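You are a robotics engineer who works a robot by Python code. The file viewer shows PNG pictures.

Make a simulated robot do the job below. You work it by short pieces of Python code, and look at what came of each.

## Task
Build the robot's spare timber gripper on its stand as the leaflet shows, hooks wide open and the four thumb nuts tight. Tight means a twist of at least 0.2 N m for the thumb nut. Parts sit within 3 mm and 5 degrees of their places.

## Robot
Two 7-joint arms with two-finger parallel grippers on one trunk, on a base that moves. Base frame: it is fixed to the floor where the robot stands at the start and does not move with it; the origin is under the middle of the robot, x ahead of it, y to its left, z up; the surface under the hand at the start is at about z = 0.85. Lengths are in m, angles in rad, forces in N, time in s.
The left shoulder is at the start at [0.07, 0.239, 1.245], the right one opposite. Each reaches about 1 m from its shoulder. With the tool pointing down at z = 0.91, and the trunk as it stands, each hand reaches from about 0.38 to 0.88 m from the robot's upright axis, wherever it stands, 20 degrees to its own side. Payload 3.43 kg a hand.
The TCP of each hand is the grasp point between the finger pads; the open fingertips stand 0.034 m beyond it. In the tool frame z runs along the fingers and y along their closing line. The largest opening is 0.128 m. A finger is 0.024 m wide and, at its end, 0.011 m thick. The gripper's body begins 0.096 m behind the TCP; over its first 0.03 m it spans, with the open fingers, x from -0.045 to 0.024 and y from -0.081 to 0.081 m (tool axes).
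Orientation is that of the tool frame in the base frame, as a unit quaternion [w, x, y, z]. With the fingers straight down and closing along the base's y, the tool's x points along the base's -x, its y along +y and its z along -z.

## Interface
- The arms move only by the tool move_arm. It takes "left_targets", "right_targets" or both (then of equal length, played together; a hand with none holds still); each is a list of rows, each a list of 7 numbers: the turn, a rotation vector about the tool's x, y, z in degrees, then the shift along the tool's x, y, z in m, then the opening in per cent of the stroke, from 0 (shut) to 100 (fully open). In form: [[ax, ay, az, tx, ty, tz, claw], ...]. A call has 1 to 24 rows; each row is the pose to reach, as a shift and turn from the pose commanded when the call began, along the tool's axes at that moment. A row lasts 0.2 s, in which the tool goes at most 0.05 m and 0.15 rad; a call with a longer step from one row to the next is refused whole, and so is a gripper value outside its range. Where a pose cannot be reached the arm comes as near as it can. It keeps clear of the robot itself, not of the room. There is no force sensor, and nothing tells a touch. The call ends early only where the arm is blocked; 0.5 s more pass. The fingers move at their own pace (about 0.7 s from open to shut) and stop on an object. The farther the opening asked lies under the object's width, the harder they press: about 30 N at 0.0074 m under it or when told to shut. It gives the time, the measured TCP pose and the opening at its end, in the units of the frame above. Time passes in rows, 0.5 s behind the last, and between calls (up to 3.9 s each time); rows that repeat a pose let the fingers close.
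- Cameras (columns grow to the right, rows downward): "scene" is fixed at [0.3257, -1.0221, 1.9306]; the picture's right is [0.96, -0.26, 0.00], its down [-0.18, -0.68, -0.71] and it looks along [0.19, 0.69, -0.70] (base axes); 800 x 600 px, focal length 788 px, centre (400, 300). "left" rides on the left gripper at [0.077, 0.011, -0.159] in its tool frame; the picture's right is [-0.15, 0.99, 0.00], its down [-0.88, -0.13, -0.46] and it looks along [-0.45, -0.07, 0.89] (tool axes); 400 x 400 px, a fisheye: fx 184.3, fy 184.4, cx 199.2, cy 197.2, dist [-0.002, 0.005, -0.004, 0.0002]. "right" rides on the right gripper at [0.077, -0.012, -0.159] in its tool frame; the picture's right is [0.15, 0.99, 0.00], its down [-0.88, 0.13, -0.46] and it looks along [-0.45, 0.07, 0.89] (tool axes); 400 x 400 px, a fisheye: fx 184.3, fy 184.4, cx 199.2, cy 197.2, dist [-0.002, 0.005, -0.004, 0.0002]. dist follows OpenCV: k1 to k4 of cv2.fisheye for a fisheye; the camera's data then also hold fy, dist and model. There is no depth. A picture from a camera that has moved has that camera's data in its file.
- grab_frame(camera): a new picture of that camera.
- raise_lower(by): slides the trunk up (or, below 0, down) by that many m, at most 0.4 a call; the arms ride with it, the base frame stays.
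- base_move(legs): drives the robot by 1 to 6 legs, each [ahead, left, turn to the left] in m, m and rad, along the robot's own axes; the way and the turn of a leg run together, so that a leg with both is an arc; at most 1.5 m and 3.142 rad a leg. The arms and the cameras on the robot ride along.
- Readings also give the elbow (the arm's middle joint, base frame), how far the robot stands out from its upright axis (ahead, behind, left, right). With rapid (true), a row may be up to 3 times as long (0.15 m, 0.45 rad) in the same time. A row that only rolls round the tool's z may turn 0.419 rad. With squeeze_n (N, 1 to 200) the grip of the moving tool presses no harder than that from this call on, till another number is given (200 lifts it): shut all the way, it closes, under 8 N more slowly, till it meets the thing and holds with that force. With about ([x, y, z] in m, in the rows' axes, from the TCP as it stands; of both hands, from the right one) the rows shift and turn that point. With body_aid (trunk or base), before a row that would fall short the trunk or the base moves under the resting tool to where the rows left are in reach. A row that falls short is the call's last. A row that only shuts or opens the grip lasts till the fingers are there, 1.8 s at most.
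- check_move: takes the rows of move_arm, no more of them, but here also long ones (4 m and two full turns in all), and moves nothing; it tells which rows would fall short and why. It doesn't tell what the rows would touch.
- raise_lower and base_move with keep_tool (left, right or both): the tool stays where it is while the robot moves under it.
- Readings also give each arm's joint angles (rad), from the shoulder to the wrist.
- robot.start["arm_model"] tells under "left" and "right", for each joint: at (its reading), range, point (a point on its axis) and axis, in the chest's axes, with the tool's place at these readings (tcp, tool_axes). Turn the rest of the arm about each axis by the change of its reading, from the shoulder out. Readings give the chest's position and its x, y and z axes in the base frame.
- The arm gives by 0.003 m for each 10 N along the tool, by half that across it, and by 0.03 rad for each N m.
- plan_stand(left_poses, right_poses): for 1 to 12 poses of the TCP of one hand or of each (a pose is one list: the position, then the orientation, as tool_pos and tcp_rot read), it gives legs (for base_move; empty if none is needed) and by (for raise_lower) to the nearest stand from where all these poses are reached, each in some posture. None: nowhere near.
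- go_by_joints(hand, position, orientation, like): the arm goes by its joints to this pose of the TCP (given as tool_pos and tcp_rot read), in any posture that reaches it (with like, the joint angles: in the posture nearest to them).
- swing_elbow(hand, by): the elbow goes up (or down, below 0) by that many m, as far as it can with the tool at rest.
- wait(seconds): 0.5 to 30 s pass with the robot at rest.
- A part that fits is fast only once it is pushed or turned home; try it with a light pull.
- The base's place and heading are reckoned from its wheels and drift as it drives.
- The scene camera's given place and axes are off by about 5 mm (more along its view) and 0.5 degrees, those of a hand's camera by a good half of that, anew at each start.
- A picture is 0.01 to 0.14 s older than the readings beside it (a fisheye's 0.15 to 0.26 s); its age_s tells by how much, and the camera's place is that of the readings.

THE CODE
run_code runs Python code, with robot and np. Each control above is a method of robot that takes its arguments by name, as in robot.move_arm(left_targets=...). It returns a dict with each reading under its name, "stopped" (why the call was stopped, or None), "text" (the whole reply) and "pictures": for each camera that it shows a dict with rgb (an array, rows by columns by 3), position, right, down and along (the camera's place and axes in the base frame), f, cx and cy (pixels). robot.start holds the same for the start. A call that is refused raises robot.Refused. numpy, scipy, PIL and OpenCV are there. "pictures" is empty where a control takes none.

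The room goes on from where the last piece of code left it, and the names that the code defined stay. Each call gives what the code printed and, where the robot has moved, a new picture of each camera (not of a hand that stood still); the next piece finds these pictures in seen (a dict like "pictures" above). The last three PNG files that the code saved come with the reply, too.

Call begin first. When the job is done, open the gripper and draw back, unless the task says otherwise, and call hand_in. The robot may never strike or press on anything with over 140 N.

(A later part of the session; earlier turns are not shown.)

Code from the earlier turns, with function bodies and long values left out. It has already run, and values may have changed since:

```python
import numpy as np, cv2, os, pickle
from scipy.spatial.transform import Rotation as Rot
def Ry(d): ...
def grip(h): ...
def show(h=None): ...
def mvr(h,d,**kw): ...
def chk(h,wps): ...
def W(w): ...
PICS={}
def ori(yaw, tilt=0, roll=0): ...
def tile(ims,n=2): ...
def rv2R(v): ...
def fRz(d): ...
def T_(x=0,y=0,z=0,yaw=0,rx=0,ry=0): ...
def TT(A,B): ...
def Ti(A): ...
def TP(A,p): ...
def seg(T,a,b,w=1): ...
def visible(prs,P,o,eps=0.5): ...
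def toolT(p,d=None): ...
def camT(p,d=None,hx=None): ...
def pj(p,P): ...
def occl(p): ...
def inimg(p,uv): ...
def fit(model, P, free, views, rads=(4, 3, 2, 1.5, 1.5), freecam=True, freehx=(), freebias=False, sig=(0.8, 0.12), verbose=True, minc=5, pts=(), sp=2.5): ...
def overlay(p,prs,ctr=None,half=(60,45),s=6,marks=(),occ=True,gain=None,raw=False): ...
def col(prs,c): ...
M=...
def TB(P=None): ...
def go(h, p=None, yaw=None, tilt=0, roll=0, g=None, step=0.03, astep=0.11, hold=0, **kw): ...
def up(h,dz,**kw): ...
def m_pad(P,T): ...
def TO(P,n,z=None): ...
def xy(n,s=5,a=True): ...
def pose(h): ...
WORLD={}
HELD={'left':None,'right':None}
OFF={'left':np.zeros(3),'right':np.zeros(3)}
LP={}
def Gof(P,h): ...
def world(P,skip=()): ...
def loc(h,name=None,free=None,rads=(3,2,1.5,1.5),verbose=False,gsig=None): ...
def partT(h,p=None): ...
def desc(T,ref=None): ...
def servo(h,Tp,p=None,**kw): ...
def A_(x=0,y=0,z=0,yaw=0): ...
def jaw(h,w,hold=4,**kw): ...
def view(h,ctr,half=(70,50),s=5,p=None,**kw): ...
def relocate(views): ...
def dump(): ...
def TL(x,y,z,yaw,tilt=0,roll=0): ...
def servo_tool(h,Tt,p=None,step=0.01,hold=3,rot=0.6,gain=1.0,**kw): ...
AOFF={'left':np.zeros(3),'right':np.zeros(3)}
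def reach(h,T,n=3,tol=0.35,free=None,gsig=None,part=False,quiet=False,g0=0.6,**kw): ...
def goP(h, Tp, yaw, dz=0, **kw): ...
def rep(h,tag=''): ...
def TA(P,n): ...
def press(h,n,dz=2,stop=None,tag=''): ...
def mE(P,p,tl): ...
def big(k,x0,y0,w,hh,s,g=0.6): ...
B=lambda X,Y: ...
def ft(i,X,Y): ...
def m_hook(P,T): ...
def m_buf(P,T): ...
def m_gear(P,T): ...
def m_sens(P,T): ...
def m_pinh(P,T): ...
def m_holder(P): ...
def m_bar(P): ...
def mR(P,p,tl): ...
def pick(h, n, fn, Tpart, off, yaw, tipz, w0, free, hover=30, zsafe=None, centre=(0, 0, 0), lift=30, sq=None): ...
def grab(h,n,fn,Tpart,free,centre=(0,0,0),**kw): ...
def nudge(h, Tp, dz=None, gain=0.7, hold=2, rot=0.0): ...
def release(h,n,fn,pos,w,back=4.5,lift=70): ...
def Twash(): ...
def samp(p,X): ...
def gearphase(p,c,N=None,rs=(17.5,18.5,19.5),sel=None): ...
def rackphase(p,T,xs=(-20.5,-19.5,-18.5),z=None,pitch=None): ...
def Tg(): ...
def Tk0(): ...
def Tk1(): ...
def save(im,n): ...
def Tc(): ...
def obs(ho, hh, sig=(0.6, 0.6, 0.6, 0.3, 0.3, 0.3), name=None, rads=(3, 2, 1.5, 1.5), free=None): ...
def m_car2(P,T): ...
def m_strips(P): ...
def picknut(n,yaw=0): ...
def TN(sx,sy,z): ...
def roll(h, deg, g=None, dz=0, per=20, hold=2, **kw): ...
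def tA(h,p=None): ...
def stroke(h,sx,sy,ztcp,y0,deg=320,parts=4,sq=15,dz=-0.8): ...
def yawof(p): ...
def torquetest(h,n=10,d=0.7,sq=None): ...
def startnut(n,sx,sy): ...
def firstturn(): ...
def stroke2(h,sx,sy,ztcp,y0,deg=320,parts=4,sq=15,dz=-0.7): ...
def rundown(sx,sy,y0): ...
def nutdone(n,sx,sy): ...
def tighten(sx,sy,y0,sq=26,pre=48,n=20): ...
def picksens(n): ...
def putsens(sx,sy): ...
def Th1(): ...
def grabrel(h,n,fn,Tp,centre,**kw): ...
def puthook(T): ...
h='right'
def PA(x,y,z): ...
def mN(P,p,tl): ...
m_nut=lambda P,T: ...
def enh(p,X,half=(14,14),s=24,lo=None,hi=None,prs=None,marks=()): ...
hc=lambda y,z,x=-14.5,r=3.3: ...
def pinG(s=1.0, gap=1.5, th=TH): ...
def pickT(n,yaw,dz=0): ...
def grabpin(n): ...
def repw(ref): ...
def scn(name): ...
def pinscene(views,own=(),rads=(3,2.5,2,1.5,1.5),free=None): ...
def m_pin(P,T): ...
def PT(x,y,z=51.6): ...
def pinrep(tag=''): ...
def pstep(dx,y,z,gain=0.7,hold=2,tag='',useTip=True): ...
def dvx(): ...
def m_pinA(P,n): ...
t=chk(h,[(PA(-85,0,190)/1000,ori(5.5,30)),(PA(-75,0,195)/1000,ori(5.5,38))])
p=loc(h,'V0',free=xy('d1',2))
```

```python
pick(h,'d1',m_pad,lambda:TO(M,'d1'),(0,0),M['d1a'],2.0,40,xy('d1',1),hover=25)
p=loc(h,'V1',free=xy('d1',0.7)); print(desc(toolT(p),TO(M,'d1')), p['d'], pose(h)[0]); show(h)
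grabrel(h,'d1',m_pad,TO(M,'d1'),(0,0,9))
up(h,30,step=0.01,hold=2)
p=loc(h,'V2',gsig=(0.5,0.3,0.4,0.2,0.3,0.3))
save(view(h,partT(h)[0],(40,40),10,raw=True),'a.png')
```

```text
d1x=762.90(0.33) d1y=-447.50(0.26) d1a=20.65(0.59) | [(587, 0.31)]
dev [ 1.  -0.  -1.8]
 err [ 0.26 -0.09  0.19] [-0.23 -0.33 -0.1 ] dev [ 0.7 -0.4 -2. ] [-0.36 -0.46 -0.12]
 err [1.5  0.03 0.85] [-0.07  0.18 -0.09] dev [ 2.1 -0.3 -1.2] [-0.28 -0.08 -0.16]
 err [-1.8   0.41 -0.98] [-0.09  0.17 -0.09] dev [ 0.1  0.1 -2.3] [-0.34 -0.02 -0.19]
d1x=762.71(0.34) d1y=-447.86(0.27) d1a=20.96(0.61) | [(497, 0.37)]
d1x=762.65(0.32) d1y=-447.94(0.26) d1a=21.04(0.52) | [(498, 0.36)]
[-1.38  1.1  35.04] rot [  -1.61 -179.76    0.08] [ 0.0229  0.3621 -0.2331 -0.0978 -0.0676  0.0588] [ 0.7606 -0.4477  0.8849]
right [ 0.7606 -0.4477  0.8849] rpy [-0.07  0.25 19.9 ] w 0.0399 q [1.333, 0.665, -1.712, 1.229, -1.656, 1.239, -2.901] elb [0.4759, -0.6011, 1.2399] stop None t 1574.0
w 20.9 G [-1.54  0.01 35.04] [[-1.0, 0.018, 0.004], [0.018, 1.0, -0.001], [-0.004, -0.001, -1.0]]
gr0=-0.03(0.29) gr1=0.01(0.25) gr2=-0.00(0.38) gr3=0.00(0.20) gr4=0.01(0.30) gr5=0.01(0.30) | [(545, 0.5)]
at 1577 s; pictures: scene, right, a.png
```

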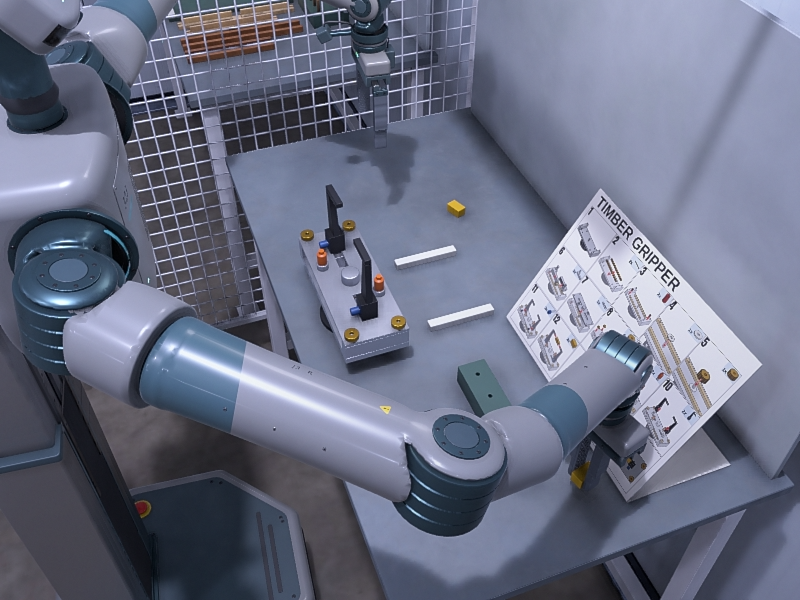

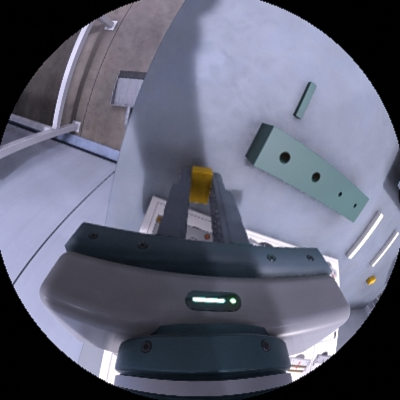

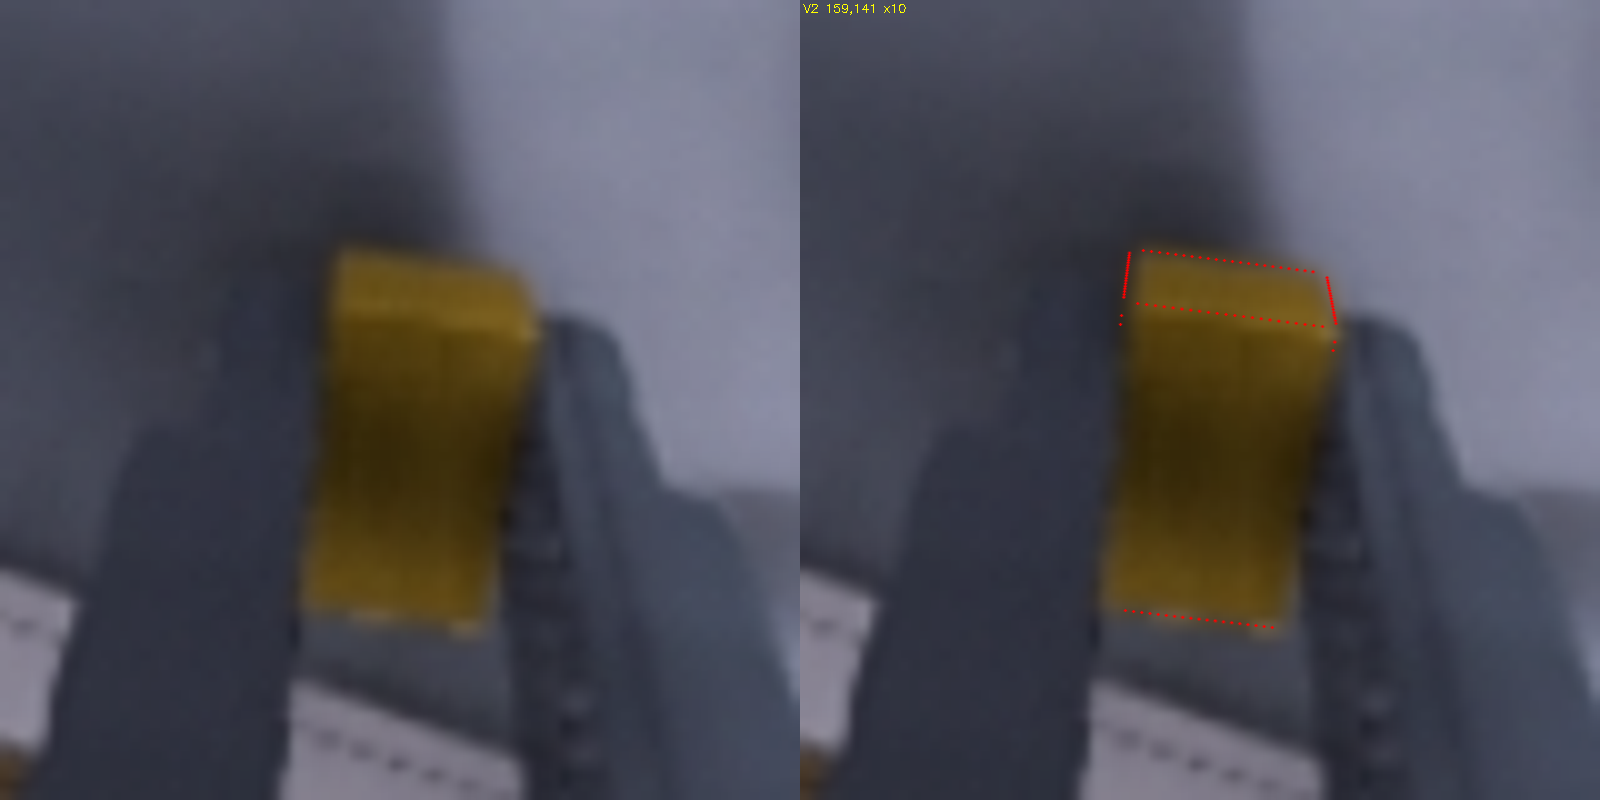

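```python
G=HELD[h]['G']; HELD[h]['G']=(G[0]*np.array([1,0,1]),Ry(-0.2)@np.diag([-1.,1,-1])); print(G[1],HELD[h]['G'][1])
for i in range(6): M['gr%d'%i]=0.
M['dw']=10.7
go(h,(730,-440,1050),20,step=0.025)
go(h,(700,-420,1130),-70)
t=chk(h,[(np.array([720,-460,1160])/1000,ori(-70,40))]); print(t)
if t.startswith('every'): go(h,(720,-460,1160),-70,tilt=40,hold=3)
show(h)
p=loc(h,'V3'); s=scn('S13')
save(overlay(s,col(m_pad(M,partT(h)),(255,0,0)),TP(partT(h),(10,0,9)),(28,24),15,raw=True),'a.png')
```

```text
[[-0.9998  0.0179  0.0041]
 [ 0.0179  0.9998 -0.0009]
 [-0.0041 -0.0008 -1.    ]] [[-1.      0.      0.0035]
 [ 0.      1.      0.    ]
 [-0.0035  0.     -1.    ]]
every row is in reach
right [ 0.7164 -0.458   1.1581] rpy [  0.11 -40.09 -70.12] w 0.0209 q [1.866, 0.642, -1.962, 1.799, -1.899, 1.798, -0.826] elb [0.4758, -0.5906, 1.4213] stop None t 1584.0
at 1584 s; pictures: scene, right, a.png
```

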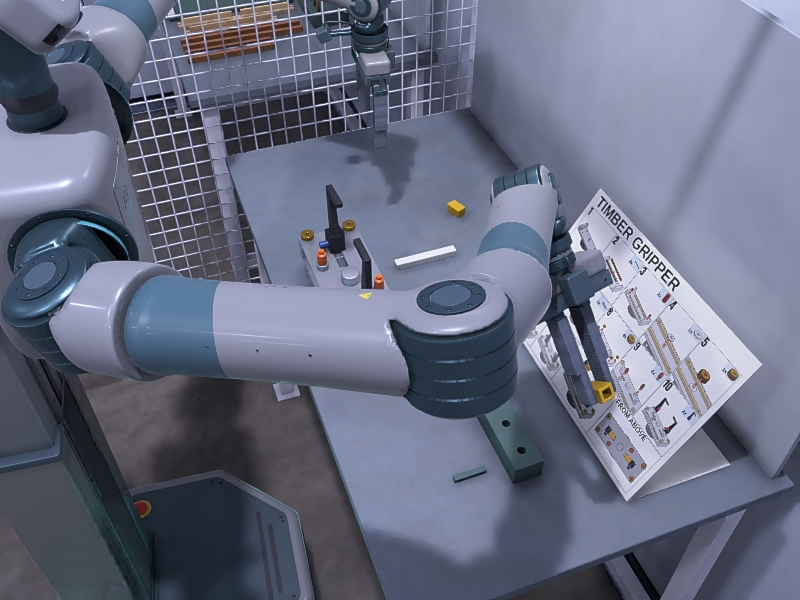

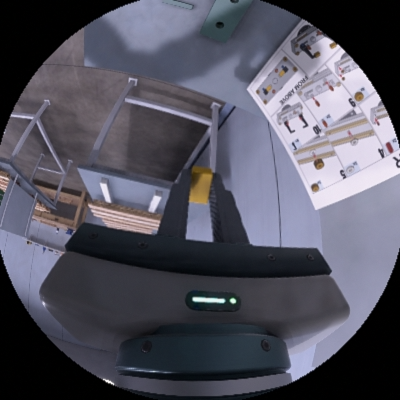

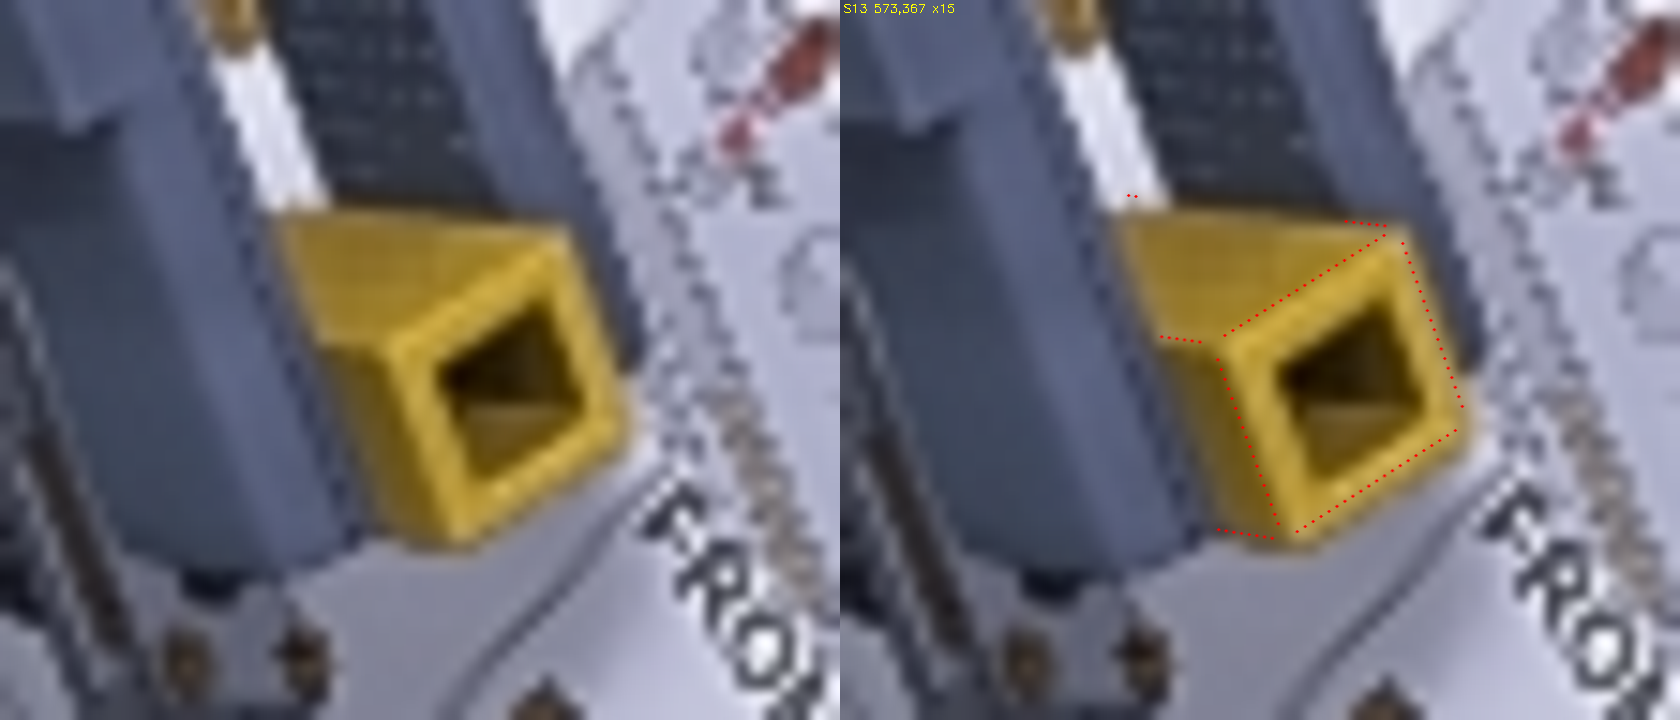

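```python
s=PICS['S13']; P=dict(M,su=0.8,sv=0.8,cw_=6.5,cz0=4.,cz1=14.,cy_=0.)
def mod(P,p,tl):
    C=camT(p); Th=p['Th']; T=TT((Th[0]+C[1]@np.array([P['su'],P['sv'],0]),Th[1]),HELD[h]['G'])
    x=P['dl']+0.01; c=[[x,P['cy_']-P['cw_'],P['cz0']],[x,P['cy_']+P['cw_'],P['cz0']],[x,P['cy_']+P['cw_'],P['cz1']],[x,P['cy_']-P['cw_'],P['cz1']]]
    return col(m_pad(P,T)+[seg(T,c[i],c[(i+1)%4]) for i in range(4)],(255,0,0))
fit(mod,P,dict(su=3,sv=3,cw_=1,cz0=1,cz1=1,cy_=1,dh=1,dw=0.5),[s],rads=(2,1.5,1.2,1.2),freecam=False,sp=1)
save(overlay(s,mod(P,s,None),TP(partT(h),(10,0,9)),(22,20),19,raw=True),'a.png')
```

```text
su=0.77(0.17) sv=0.44(0.26) cw_=6.65(0.27) cz0=3.16(0.43) cz1=14.25(0.42) cy_=-0.02(0.33) dh=18.47(0.36) dw=10.68(0.19) | [(150, 0.09)]
at 1584 s; pictures: a.png
```

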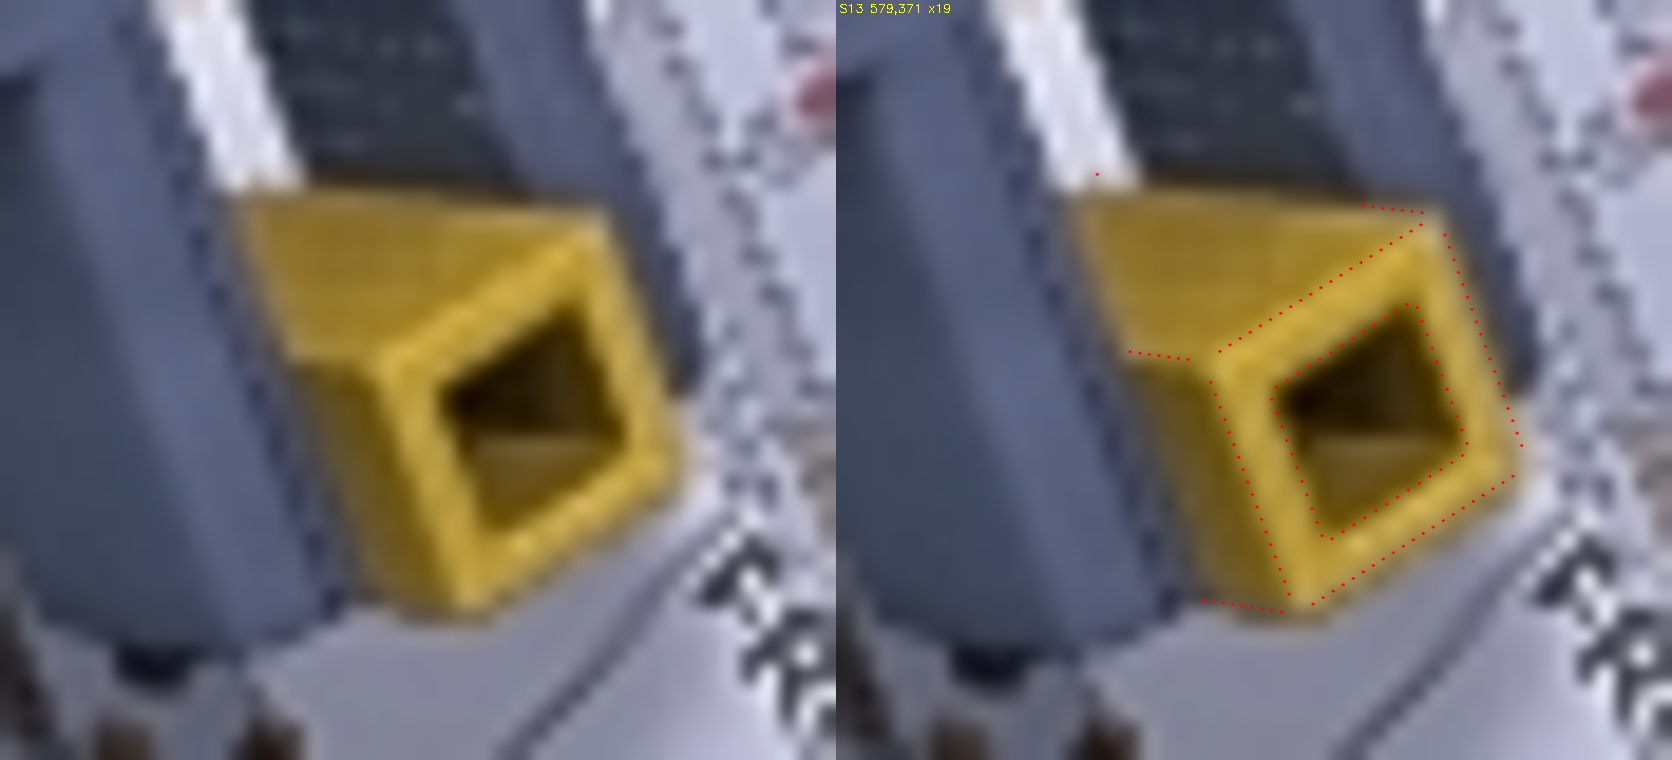

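```python
M['dh']=18.8
go(h,(680,-380,1160),-84.5,tilt=0)
goP(h,A_(0.7,-30,195,-90),-84.5,hold=3); show(h)
p=loc(h,'V4')
def TH_(P,n): return TT(TB(P),TT(T_(P[n+'x'],P[n+'y'],P[n+'z']+15),TT((np.zeros(3),rv2R(np.radians([P.get(n+'rx',0),P.get(n+'ry',0),0]))),T_(0,0,-15,P[n+'a']))))
for n in('h0','h1'):
    M[n+'rx']=0.; M[n+'ry']=0.; WORLD[n]=(lambda P,n=n:m_hook(P,TH_(P,n)))
hf=lambda n,s=1:{n+'x':s,n+'y':s,n+'a':s,n+'rx':0.7*s,n+'ry':0.7*s}
P=dict(M)
hsave=HELD[h]
def mV(P,p,tl): return world(P)+(col(m_pad(P,TT(tl,hsave['G'])),(255,0,0)) if p['name'].startswith('V') else [])
fit(mV,M,{**hf('h0'),**hf('h1'),'hz1':0.7,'hz2':0.7,'hl':0.5,'ht':0.3},[PICS['U0'],PICS['U1'],PICS['V4']],rads=(2,1.5,1.5))
for n in('h0','h1'): print(n,'bar tip centre',np.round(TP(TT(Ti(TB()),TH_(M,n)),(M['hl'],0,(M['hz1']+M['hz2'])/2)),2))
save(view(h,partT(h)[0],(70,90),5,raw=True,gain=0.7),'a.png')
```

```text
right [ 0.5042 -0.0082  1.1279] rpy [  0.17   0.15 -84.27] w 0.0209 q [1.751, 0.038, -1.646, 1.883, -1.426, 1.449, 0.159] elb [0.5528, -0.3403, 1.4009] stop None t 1589.4
h0x=1.42(0.47) h0y=-93.64(0.22) h0a=89.76(0.49) h0rx=-0.08(0.14) h0ry=-0.05(0.25) h1x=1.15(0.26) h1y=93.81(0.21) h1a=-88.23(0.43) h1rx=-0.14(0.14) h1ry=-0.10(0.17) hz1=127.78(0.23) hz2=136.25(0.19) hl=44.90(0.35) ht=5.65(0.10) | [(2247, 0.22), (2294, 0.22), (1499, 0.3)]
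h0 bar tip centre [  1.51 -48.57 167.64]
h1 bar tip centre [  2.34  49.23 167.82]
at 1589 s; pictures: scene, right, a.png
```

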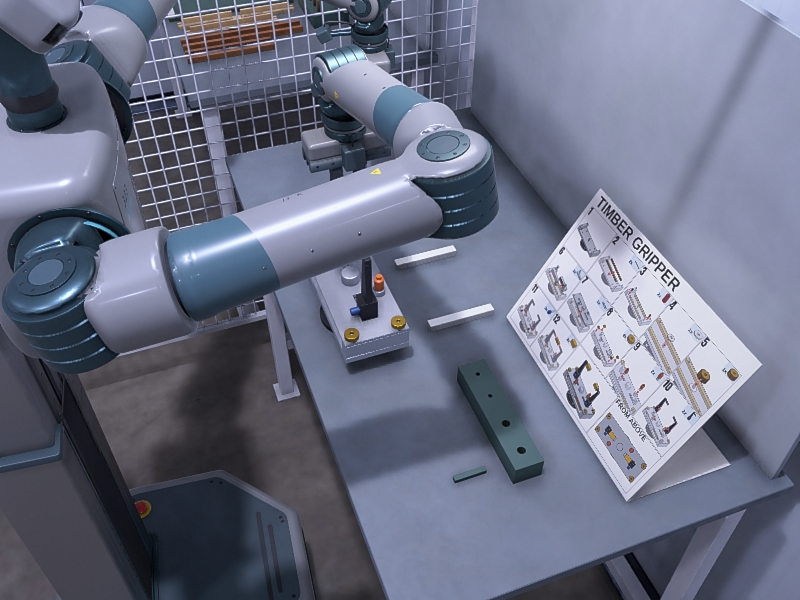

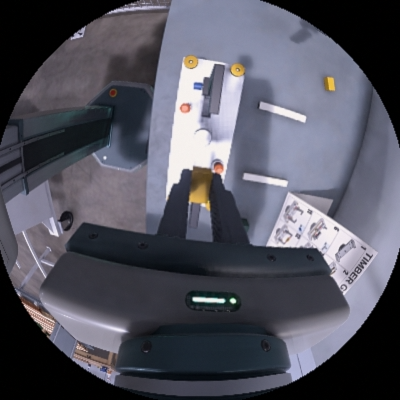

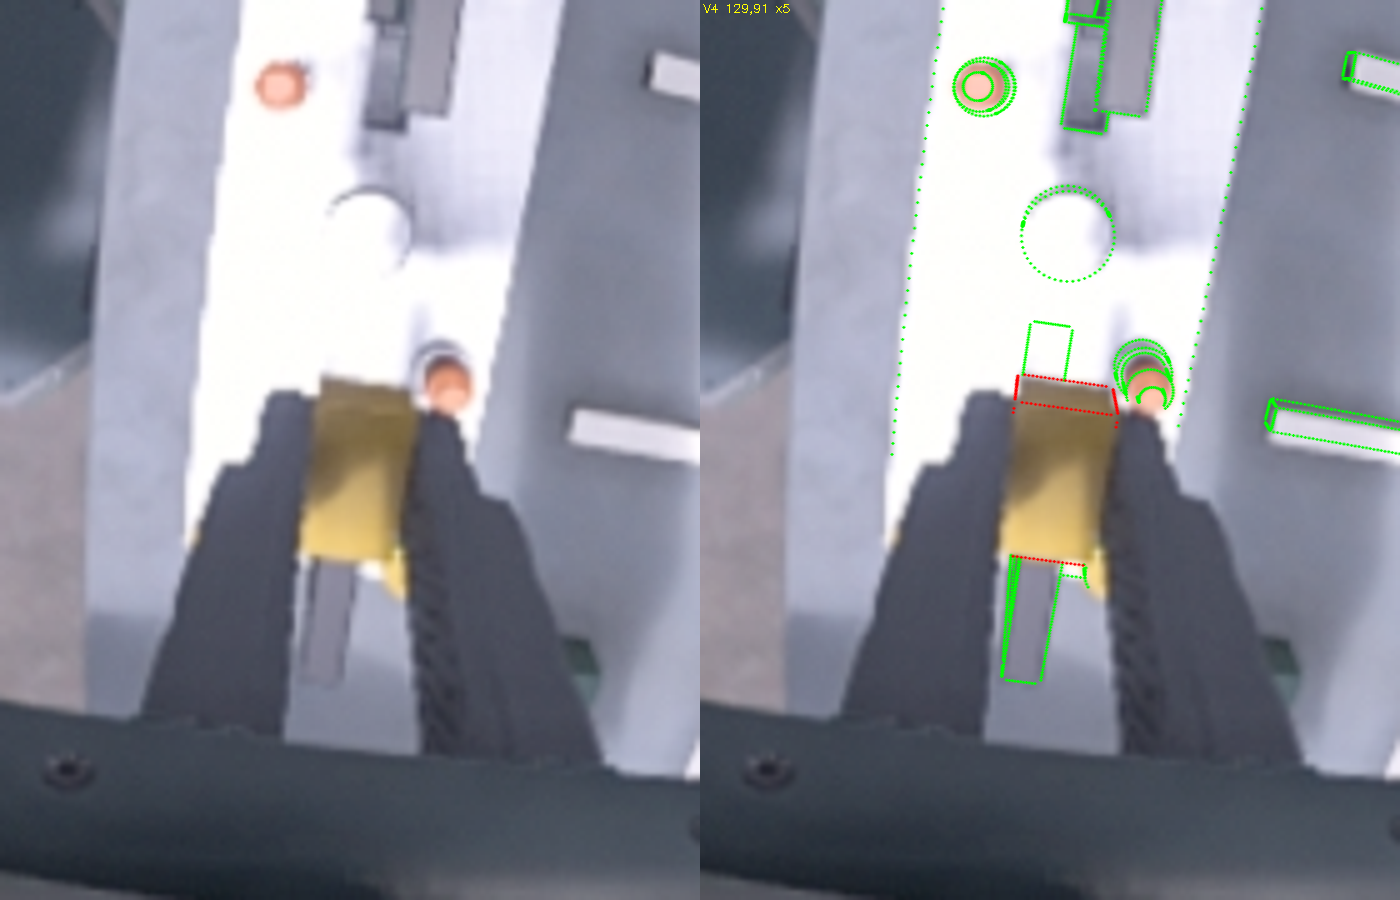

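```python
def padrep(tag='',free=None):
    p=loc(h,free=free); T=TT(Ti(TB()),partT(h)); o=TP(T,(M['dl'],0,9.5))
    rv=np.degrees(Rot.from_matrix(T[1]@fRz(-PADY)).as_rotvec())
    print(tag,'bottom',np.round(T[0],2),'mouth',np.round(o,2),'rot',np.round(rv,2),'dev',np.round(TB()[1].T@p['dev'],1),'w',round(grip(h)*1000,1)); return T,o
PADY=-90
OFF[h]=LP[h]['dev'].copy(); AOFF[h]=LP[h]['adev']*0.6
servo(h,A_(1.3,-94,184,-90),step=0.02); padrep()
servo(h,A_(1.3,-94,175,-90),step=0.005,gain=0.7); T,o=padrep()
z0=(LP[h]['dev'])[2]
for i in range(7):
    up(h,-1.0,hold=2); T,o=padrep()
    if LP[h]['dev'][2]-z0>2.2: break
up(h,1.2,hold=2); padrep()
```

```text
bottom [  1.81 -94.29 184.52] mouth [   1.75 -112.08  194.09] rot [-0.22  0.04 -0.22] dev [-1.4  1.2 -4.2] w 20.9
 bottom [  1.53 -94.19 174.9 ] mouth [   1.45 -111.96  184.51] rot [-0.35 -0.05 -0.24] dev [-1.3  1.2 -4.5] w 20.9
 bottom [  1.2  -94.62 174.33] mouth [   1.11 -112.4   183.9 ] rot [-0.23 -0.1  -0.22] dev [-1.7  0.7 -4. ] w 20.9
 bottom [  1.07 -94.68 174.1 ] mouth [   0.98 -112.47  183.68] rot [-0.25 -0.1  -0.25] dev [-1.8  0.7 -3.3] w 20.9
 bottom [  1.08 -94.71 174.17] mouth [   0.99 -112.5   183.75] rot [-0.24 -0.1  -0.25] dev [-1.8  0.6 -2.2] w 20.9
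 bottom [  1.63 -95.44 174.57] mouth [   1.56 -113.22  184.14] rot [-0.24 -0.11 -0.17] dev [-1.3 -0.1 -3. ] w 20.9
at 1595 s; pictures: scene, right
```

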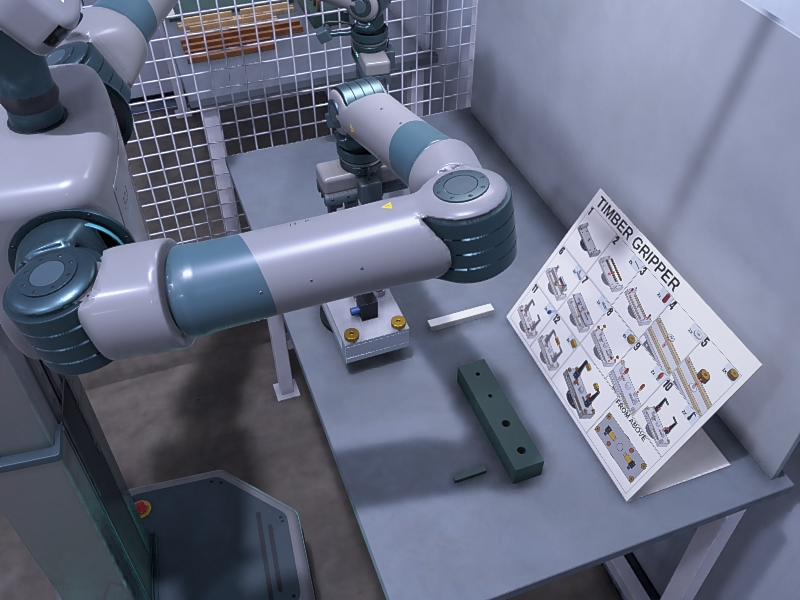

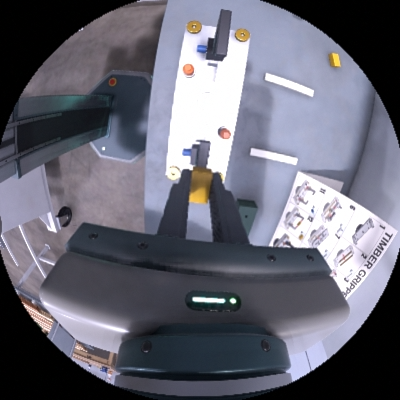

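```python
for dz in (-2,-1,-1):
    up(h,dz,hold=2); T,o=padrep(); print('   read z',round(pose(h)[0][2]*1000-M['bz'],2),LP[h]['d'])
PICS['V5']=LP[h]
up(h,2,hold=2); padrep()
save(view(h,PA(0,0,60),(90,110),4,raw=True),'a.png')
```

```text
bottom [  1.56 -96.14 174.19] mouth [   1.48 -113.95  183.72] rot [-0.1  -0.17 -0.18] dev [-1.4 -0.9 -1.4] w 20.9
   read z 209.93 [-0.5949  0.5931 -0.5541  0.0135  0.0027  0.0915]
 bottom [  1.66 -95.82 174.25] mouth [   1.58 -113.62  183.79] rot [-0.12 -0.15 -0.16] dev [-1.3 -0.5 -0.3] w 20.9
   read z 209.93 [-0.892   0.1307 -0.1849  0.0586 -0.0206  0.0795]
 bottom [  1.35 -95.13 174.1 ] mouth [   1.26 -112.91  183.68] rot [-0.26 -0.15 -0.22] dev [-1.6  0.2  0.5] w 20.9
   read z 209.93 [-0.3421  0.1454 -0.877   0.0658 -0.1331  0.0832]
 bottom [  1.61 -95.46 174.26] mouth [   1.54 -113.25  183.82] rot [-0.19 -0.07 -0.21] dev [-1.3 -0.1 -1.3] w 20.9
at 1598 s; pictures: scene, a.png
```

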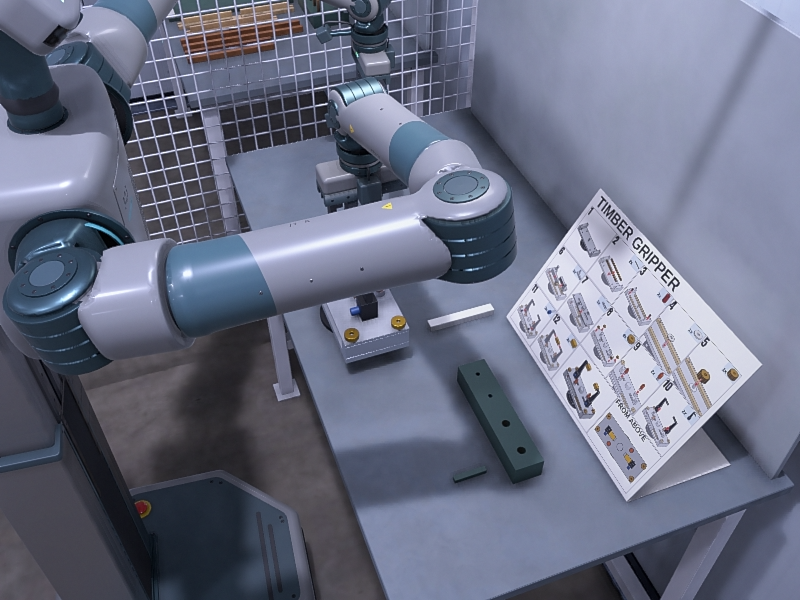

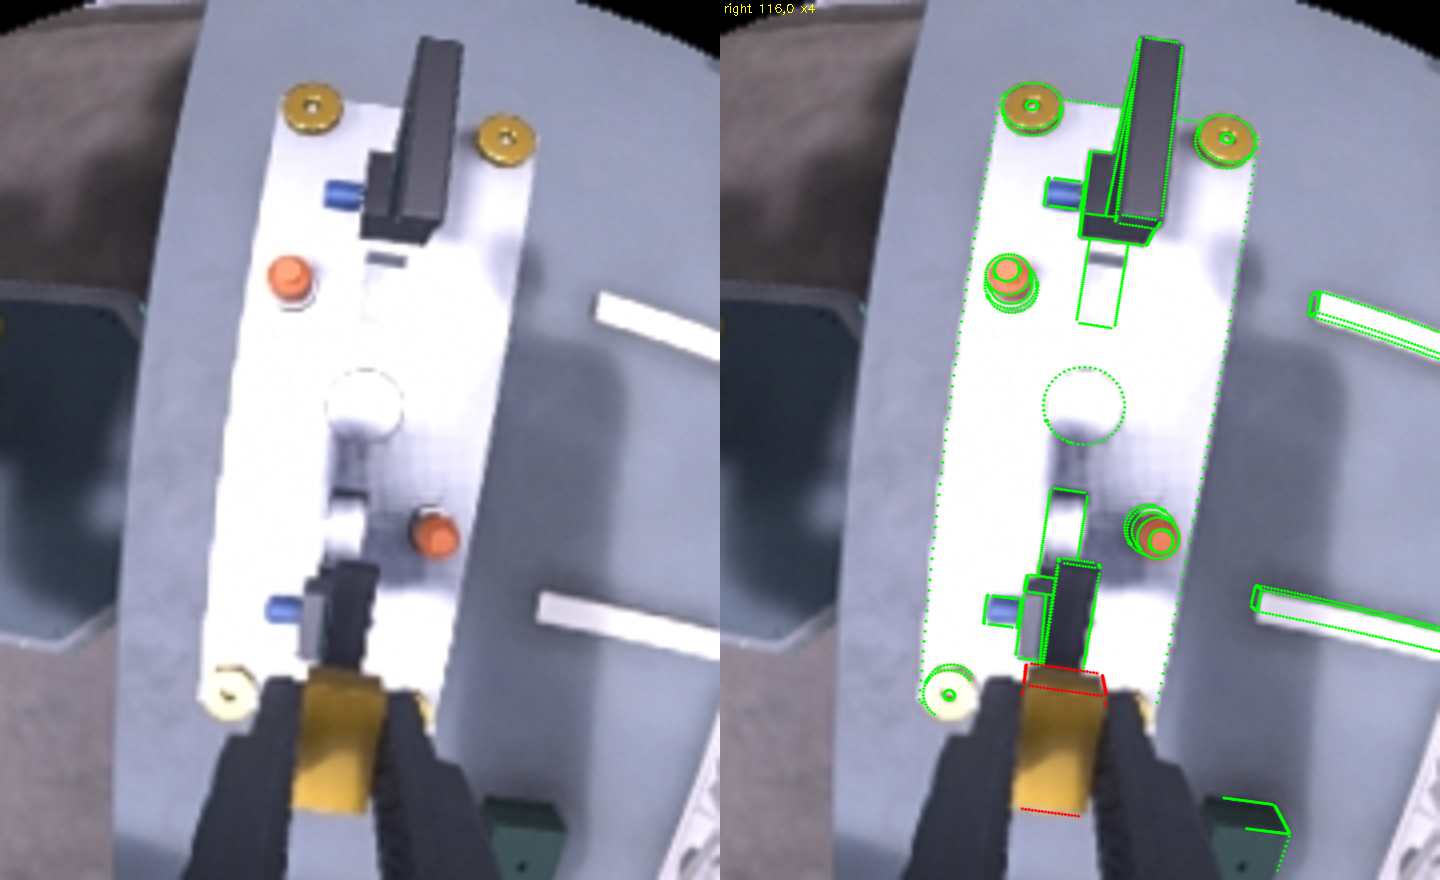

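```python
up(h,10,step=0.005)
OFF[h]=np.array([-1.3,1.0,-4.3]); LP[h]['dev']=OFF[h].copy()
servo(h,A_(1.4,-22,183,-90),step=0.02); T,o=padrep()
servo(h,A_(1.4,-24,166,-90),step=0.008); T,o=padrep()
zb=159.65
servo(h,A_(1.4,-26,zb,-90),step=0.005); T,o=padrep(free=hf('h0',0.6))
PICS['V6']=LP[h]
def tipA(n): return TP(TT(Ti(TB()),TH_(M,n)),(M['hl'],0,(M['hz1']+M['hz2'])/2))
print(tipA('h0'))
save(view(h,TP(partT(h),(20,0,9)),(40,45),10,raw=True,gain=0.7),'a.png')
```

```text
bottom [  2.27 -24.03 184.66] mouth [  2.34 -41.86 194.15] rot [ 0.03 -0.12  0.27] dev [-0.4 -0.9 -2.6] w 20.9
 bottom [ -0.01 -22.31 165.66] mouth [ -0.07 -40.13 175.16] rot [-0.    0.04 -0.21] dev [-1.8  0.8 -3. ] w 20.9
h0x=1.26(0.45) h0y=-93.58(0.54) h0a=89.94(0.52) h0rx=-0.16(0.25) h0ry=-0.22(0.26) | [(1118, 0.28)]
 bottom [  1.2  -26.51 160.52] mouth [  1.13 -44.34 170.01] rot [ 0.01  0.06 -0.26] dev [-1.9  0.2 -2.1] w 20.9
[  0.8686 -48.3576 167.5849]
at 1603 s; pictures: scene, right, a.png
```

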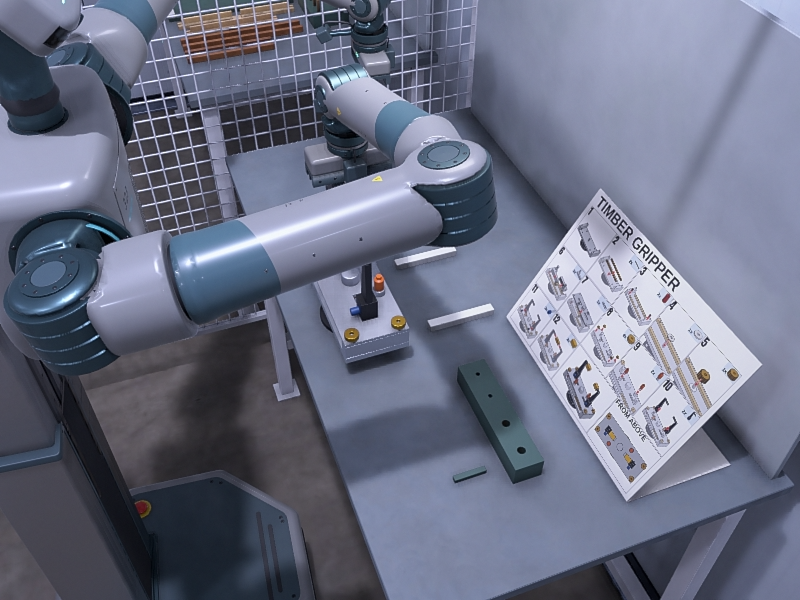

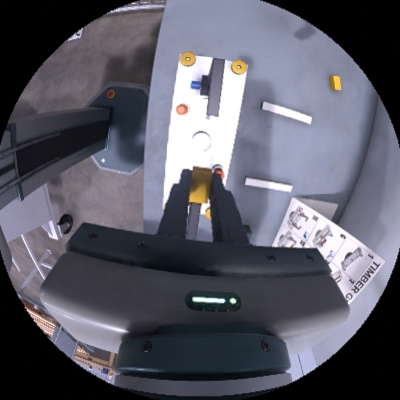

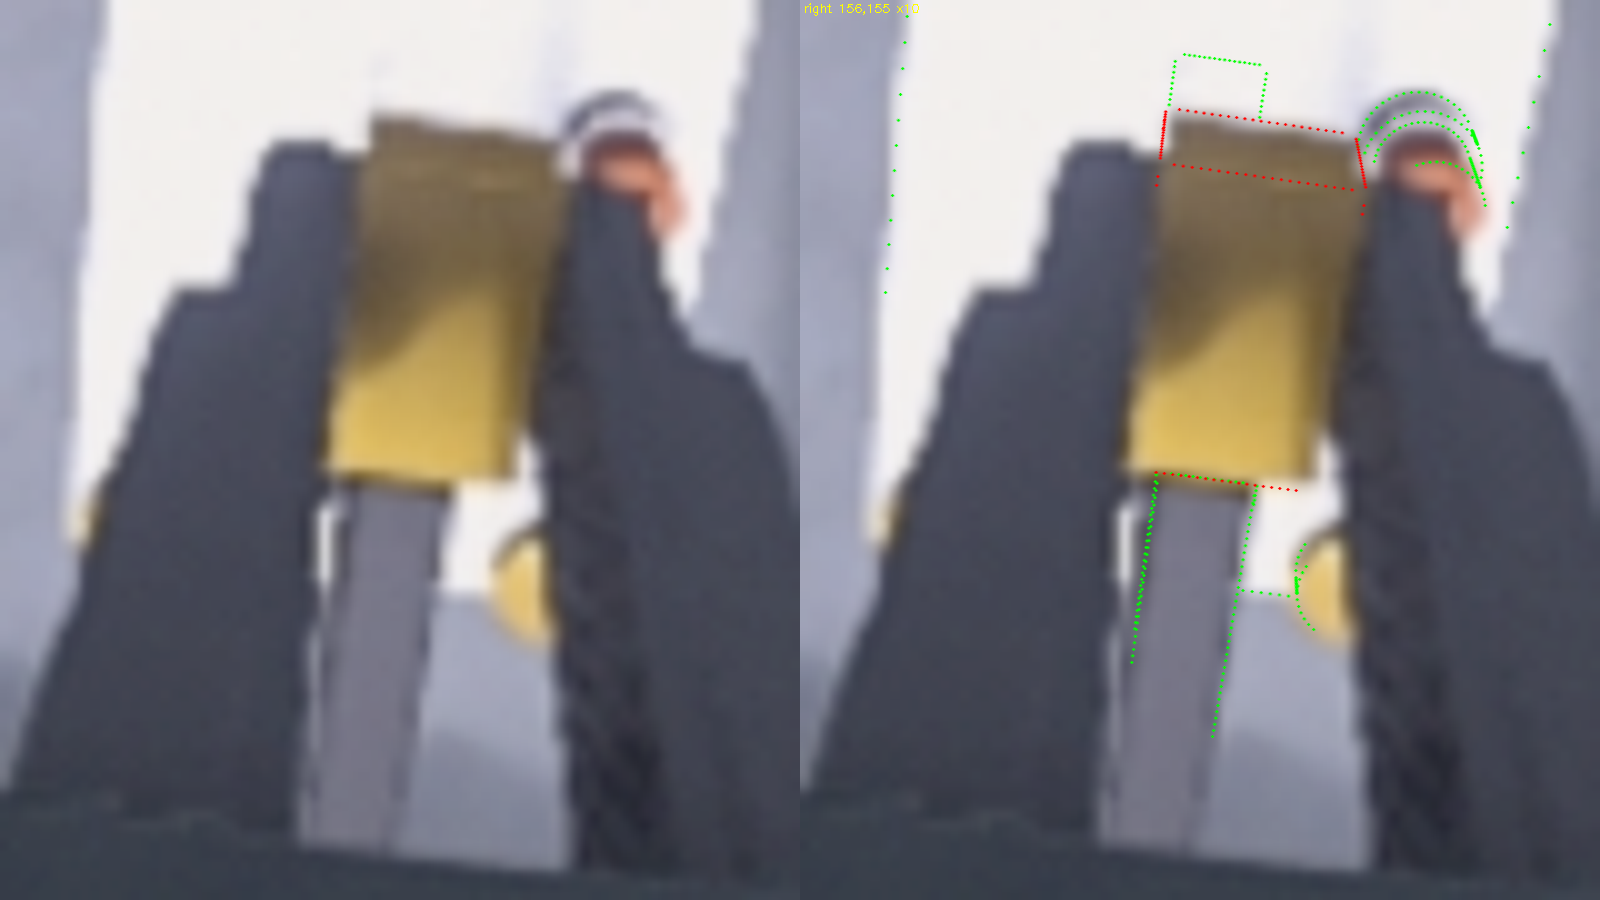

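```python
ims=[]
for k in('V6','V2','V3'):
    p=PICS[k]; T=TT(toolT(p),Gof(M,h))
    prs=col(m_pad(M,T),(255,0,0))+(m_hook(M,TH_(M,'h0')) if k=='V6' else [])
    ims.append(overlay(p,prs,TP(T,(4,0,9)),(20,27),16,occ=False,gain=0.8))
save(tile(ims,3),'a.png')
```

```text
at 1603 s; pictures: a.png
```

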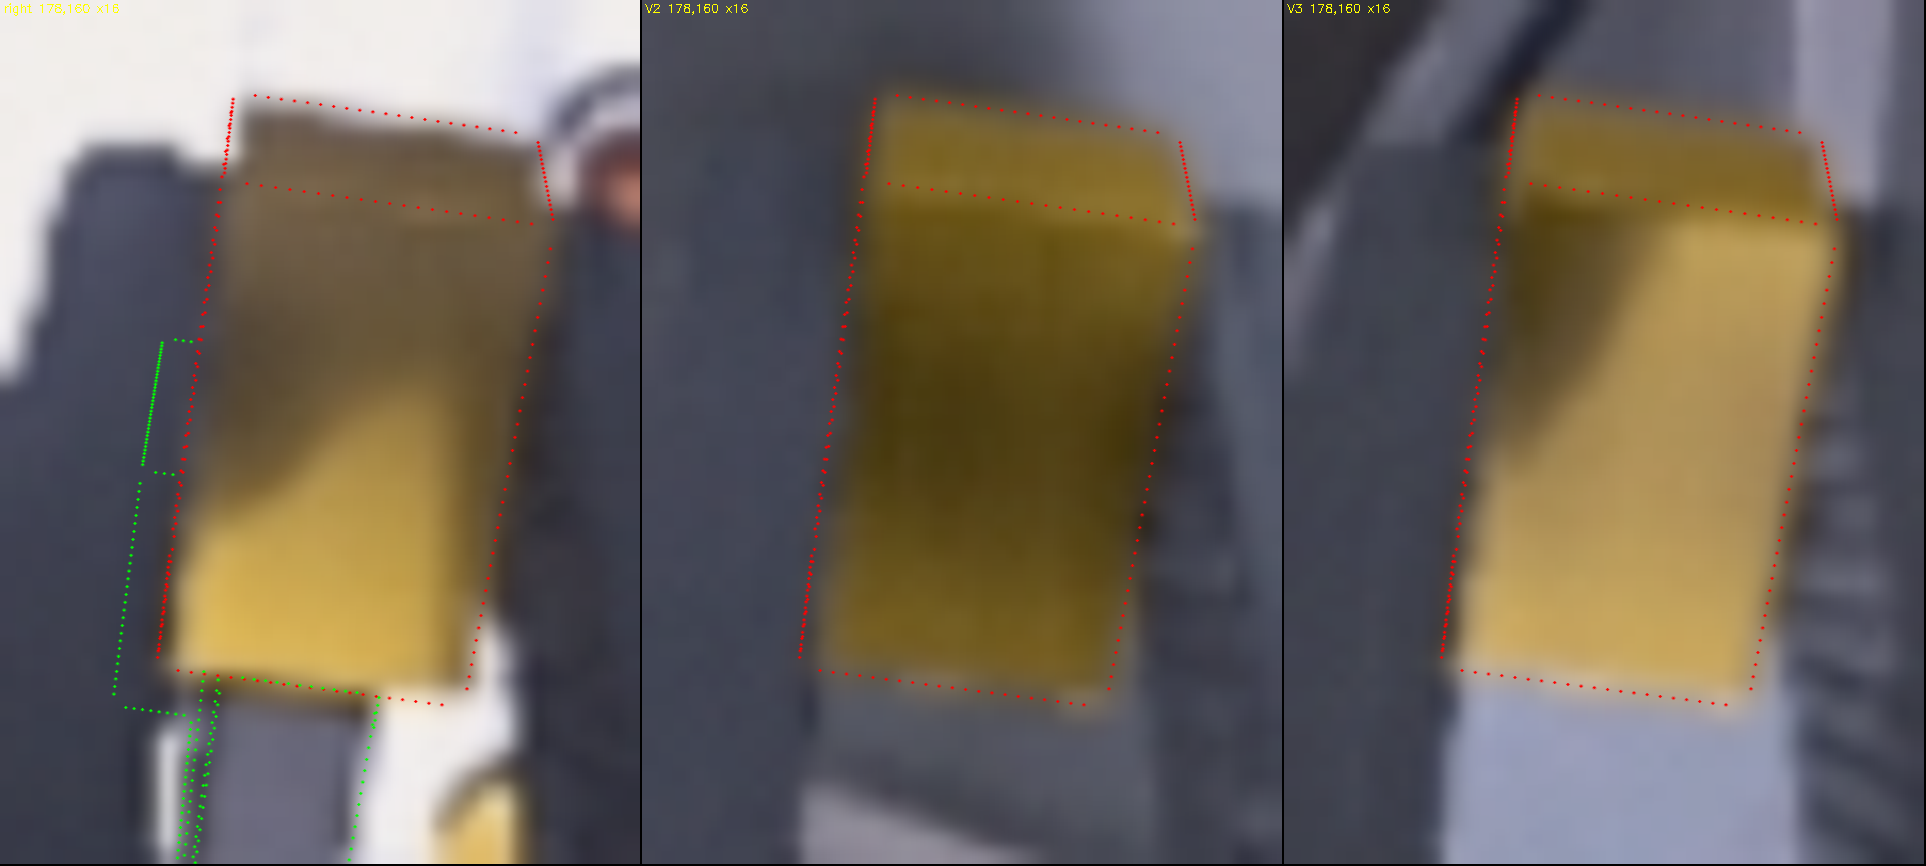

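```python
M['gr1']=0.4
def dstep(dy,x,z,gain=0.5,hold=2,free=None):
    T=TT(Ti(TB()),partT(h)); o=TP(T,(M['dl'],0,0))
    d=np.array([gain*(x-o[0]),dy,gain*(z-o[2])])
    mvr(h,TB()[1]@d/1000,hold=hold,step=0.005); return padrep(free=free)
xb=1.1
T,o=dstep(-1.0,xb,zb,0.9)
for i in range(7):
    T,o=dstep(-1.1,xb,zb,0.55)
    if (TB()[1].T@LP[h]['dev'])[1]>2.6: break
p=LP[h]
save(overlay(p,col(m_pad(M,partT(h)),(255,0,0))+m_hook(M,TH_(M,'h0')),TP(partT(h),(30,0,9)),(30,34),13,occ=False,gain=0.8,raw=True),'a.png')
```

```text
bottom [  1.64 -26.64 159.68] mouth [  1.58 -44.46 169.19] rot [-0.03  0.01 -0.2 ] dev [-1.6  1.1 -2.2] w 20.9
 bottom [  1.56 -28.4  159.08] mouth [  1.47 -46.23 168.56] rot [ 0.05 -0.01 -0.29] dev [-1.4  0.4 -2.8] w 20.9
 bottom [  1.57 -29.44 159.55] mouth [  1.51 -47.26 169.05] rot [-0.    0.06 -0.23] dev [-1.1  0.5 -2.6] w 20.9
 bottom [  1.23 -30.09 159.99] mouth [  1.18 -47.92 169.49] rot [ 0.    0.12 -0.23] dev [-1.2  1.  -2.2] w 20.9
 bottom [  1.26 -31.05 158.43] mouth [  1.19 -48.88 167.92] rot [ 0.05  0.02 -0.24] dev [-1.2  1.1 -3.6] w 20.9
 bottom [  0.9  -31.62 159.58] mouth [  0.84 -49.44 169.09] rot [-0.01  0.04 -0.23] dev [-1.5  1.7 -3.1] w 20.9
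 bottom [  0.49 -33.92 159.85] mouth [  0.42 -51.75 169.34] rot [ 0.04  0.   -0.24] dev [-2.1  0.4 -2.9] w 20.9
 bottom [  1.05 -35.11 160.42] mouth [  1.01 -52.94 169.89] rot [ 0.08  0.11 -0.21] dev [-1.8  0.3 -2.2] w 20.9
at 1609 s; pictures: scene, right, a.png
```

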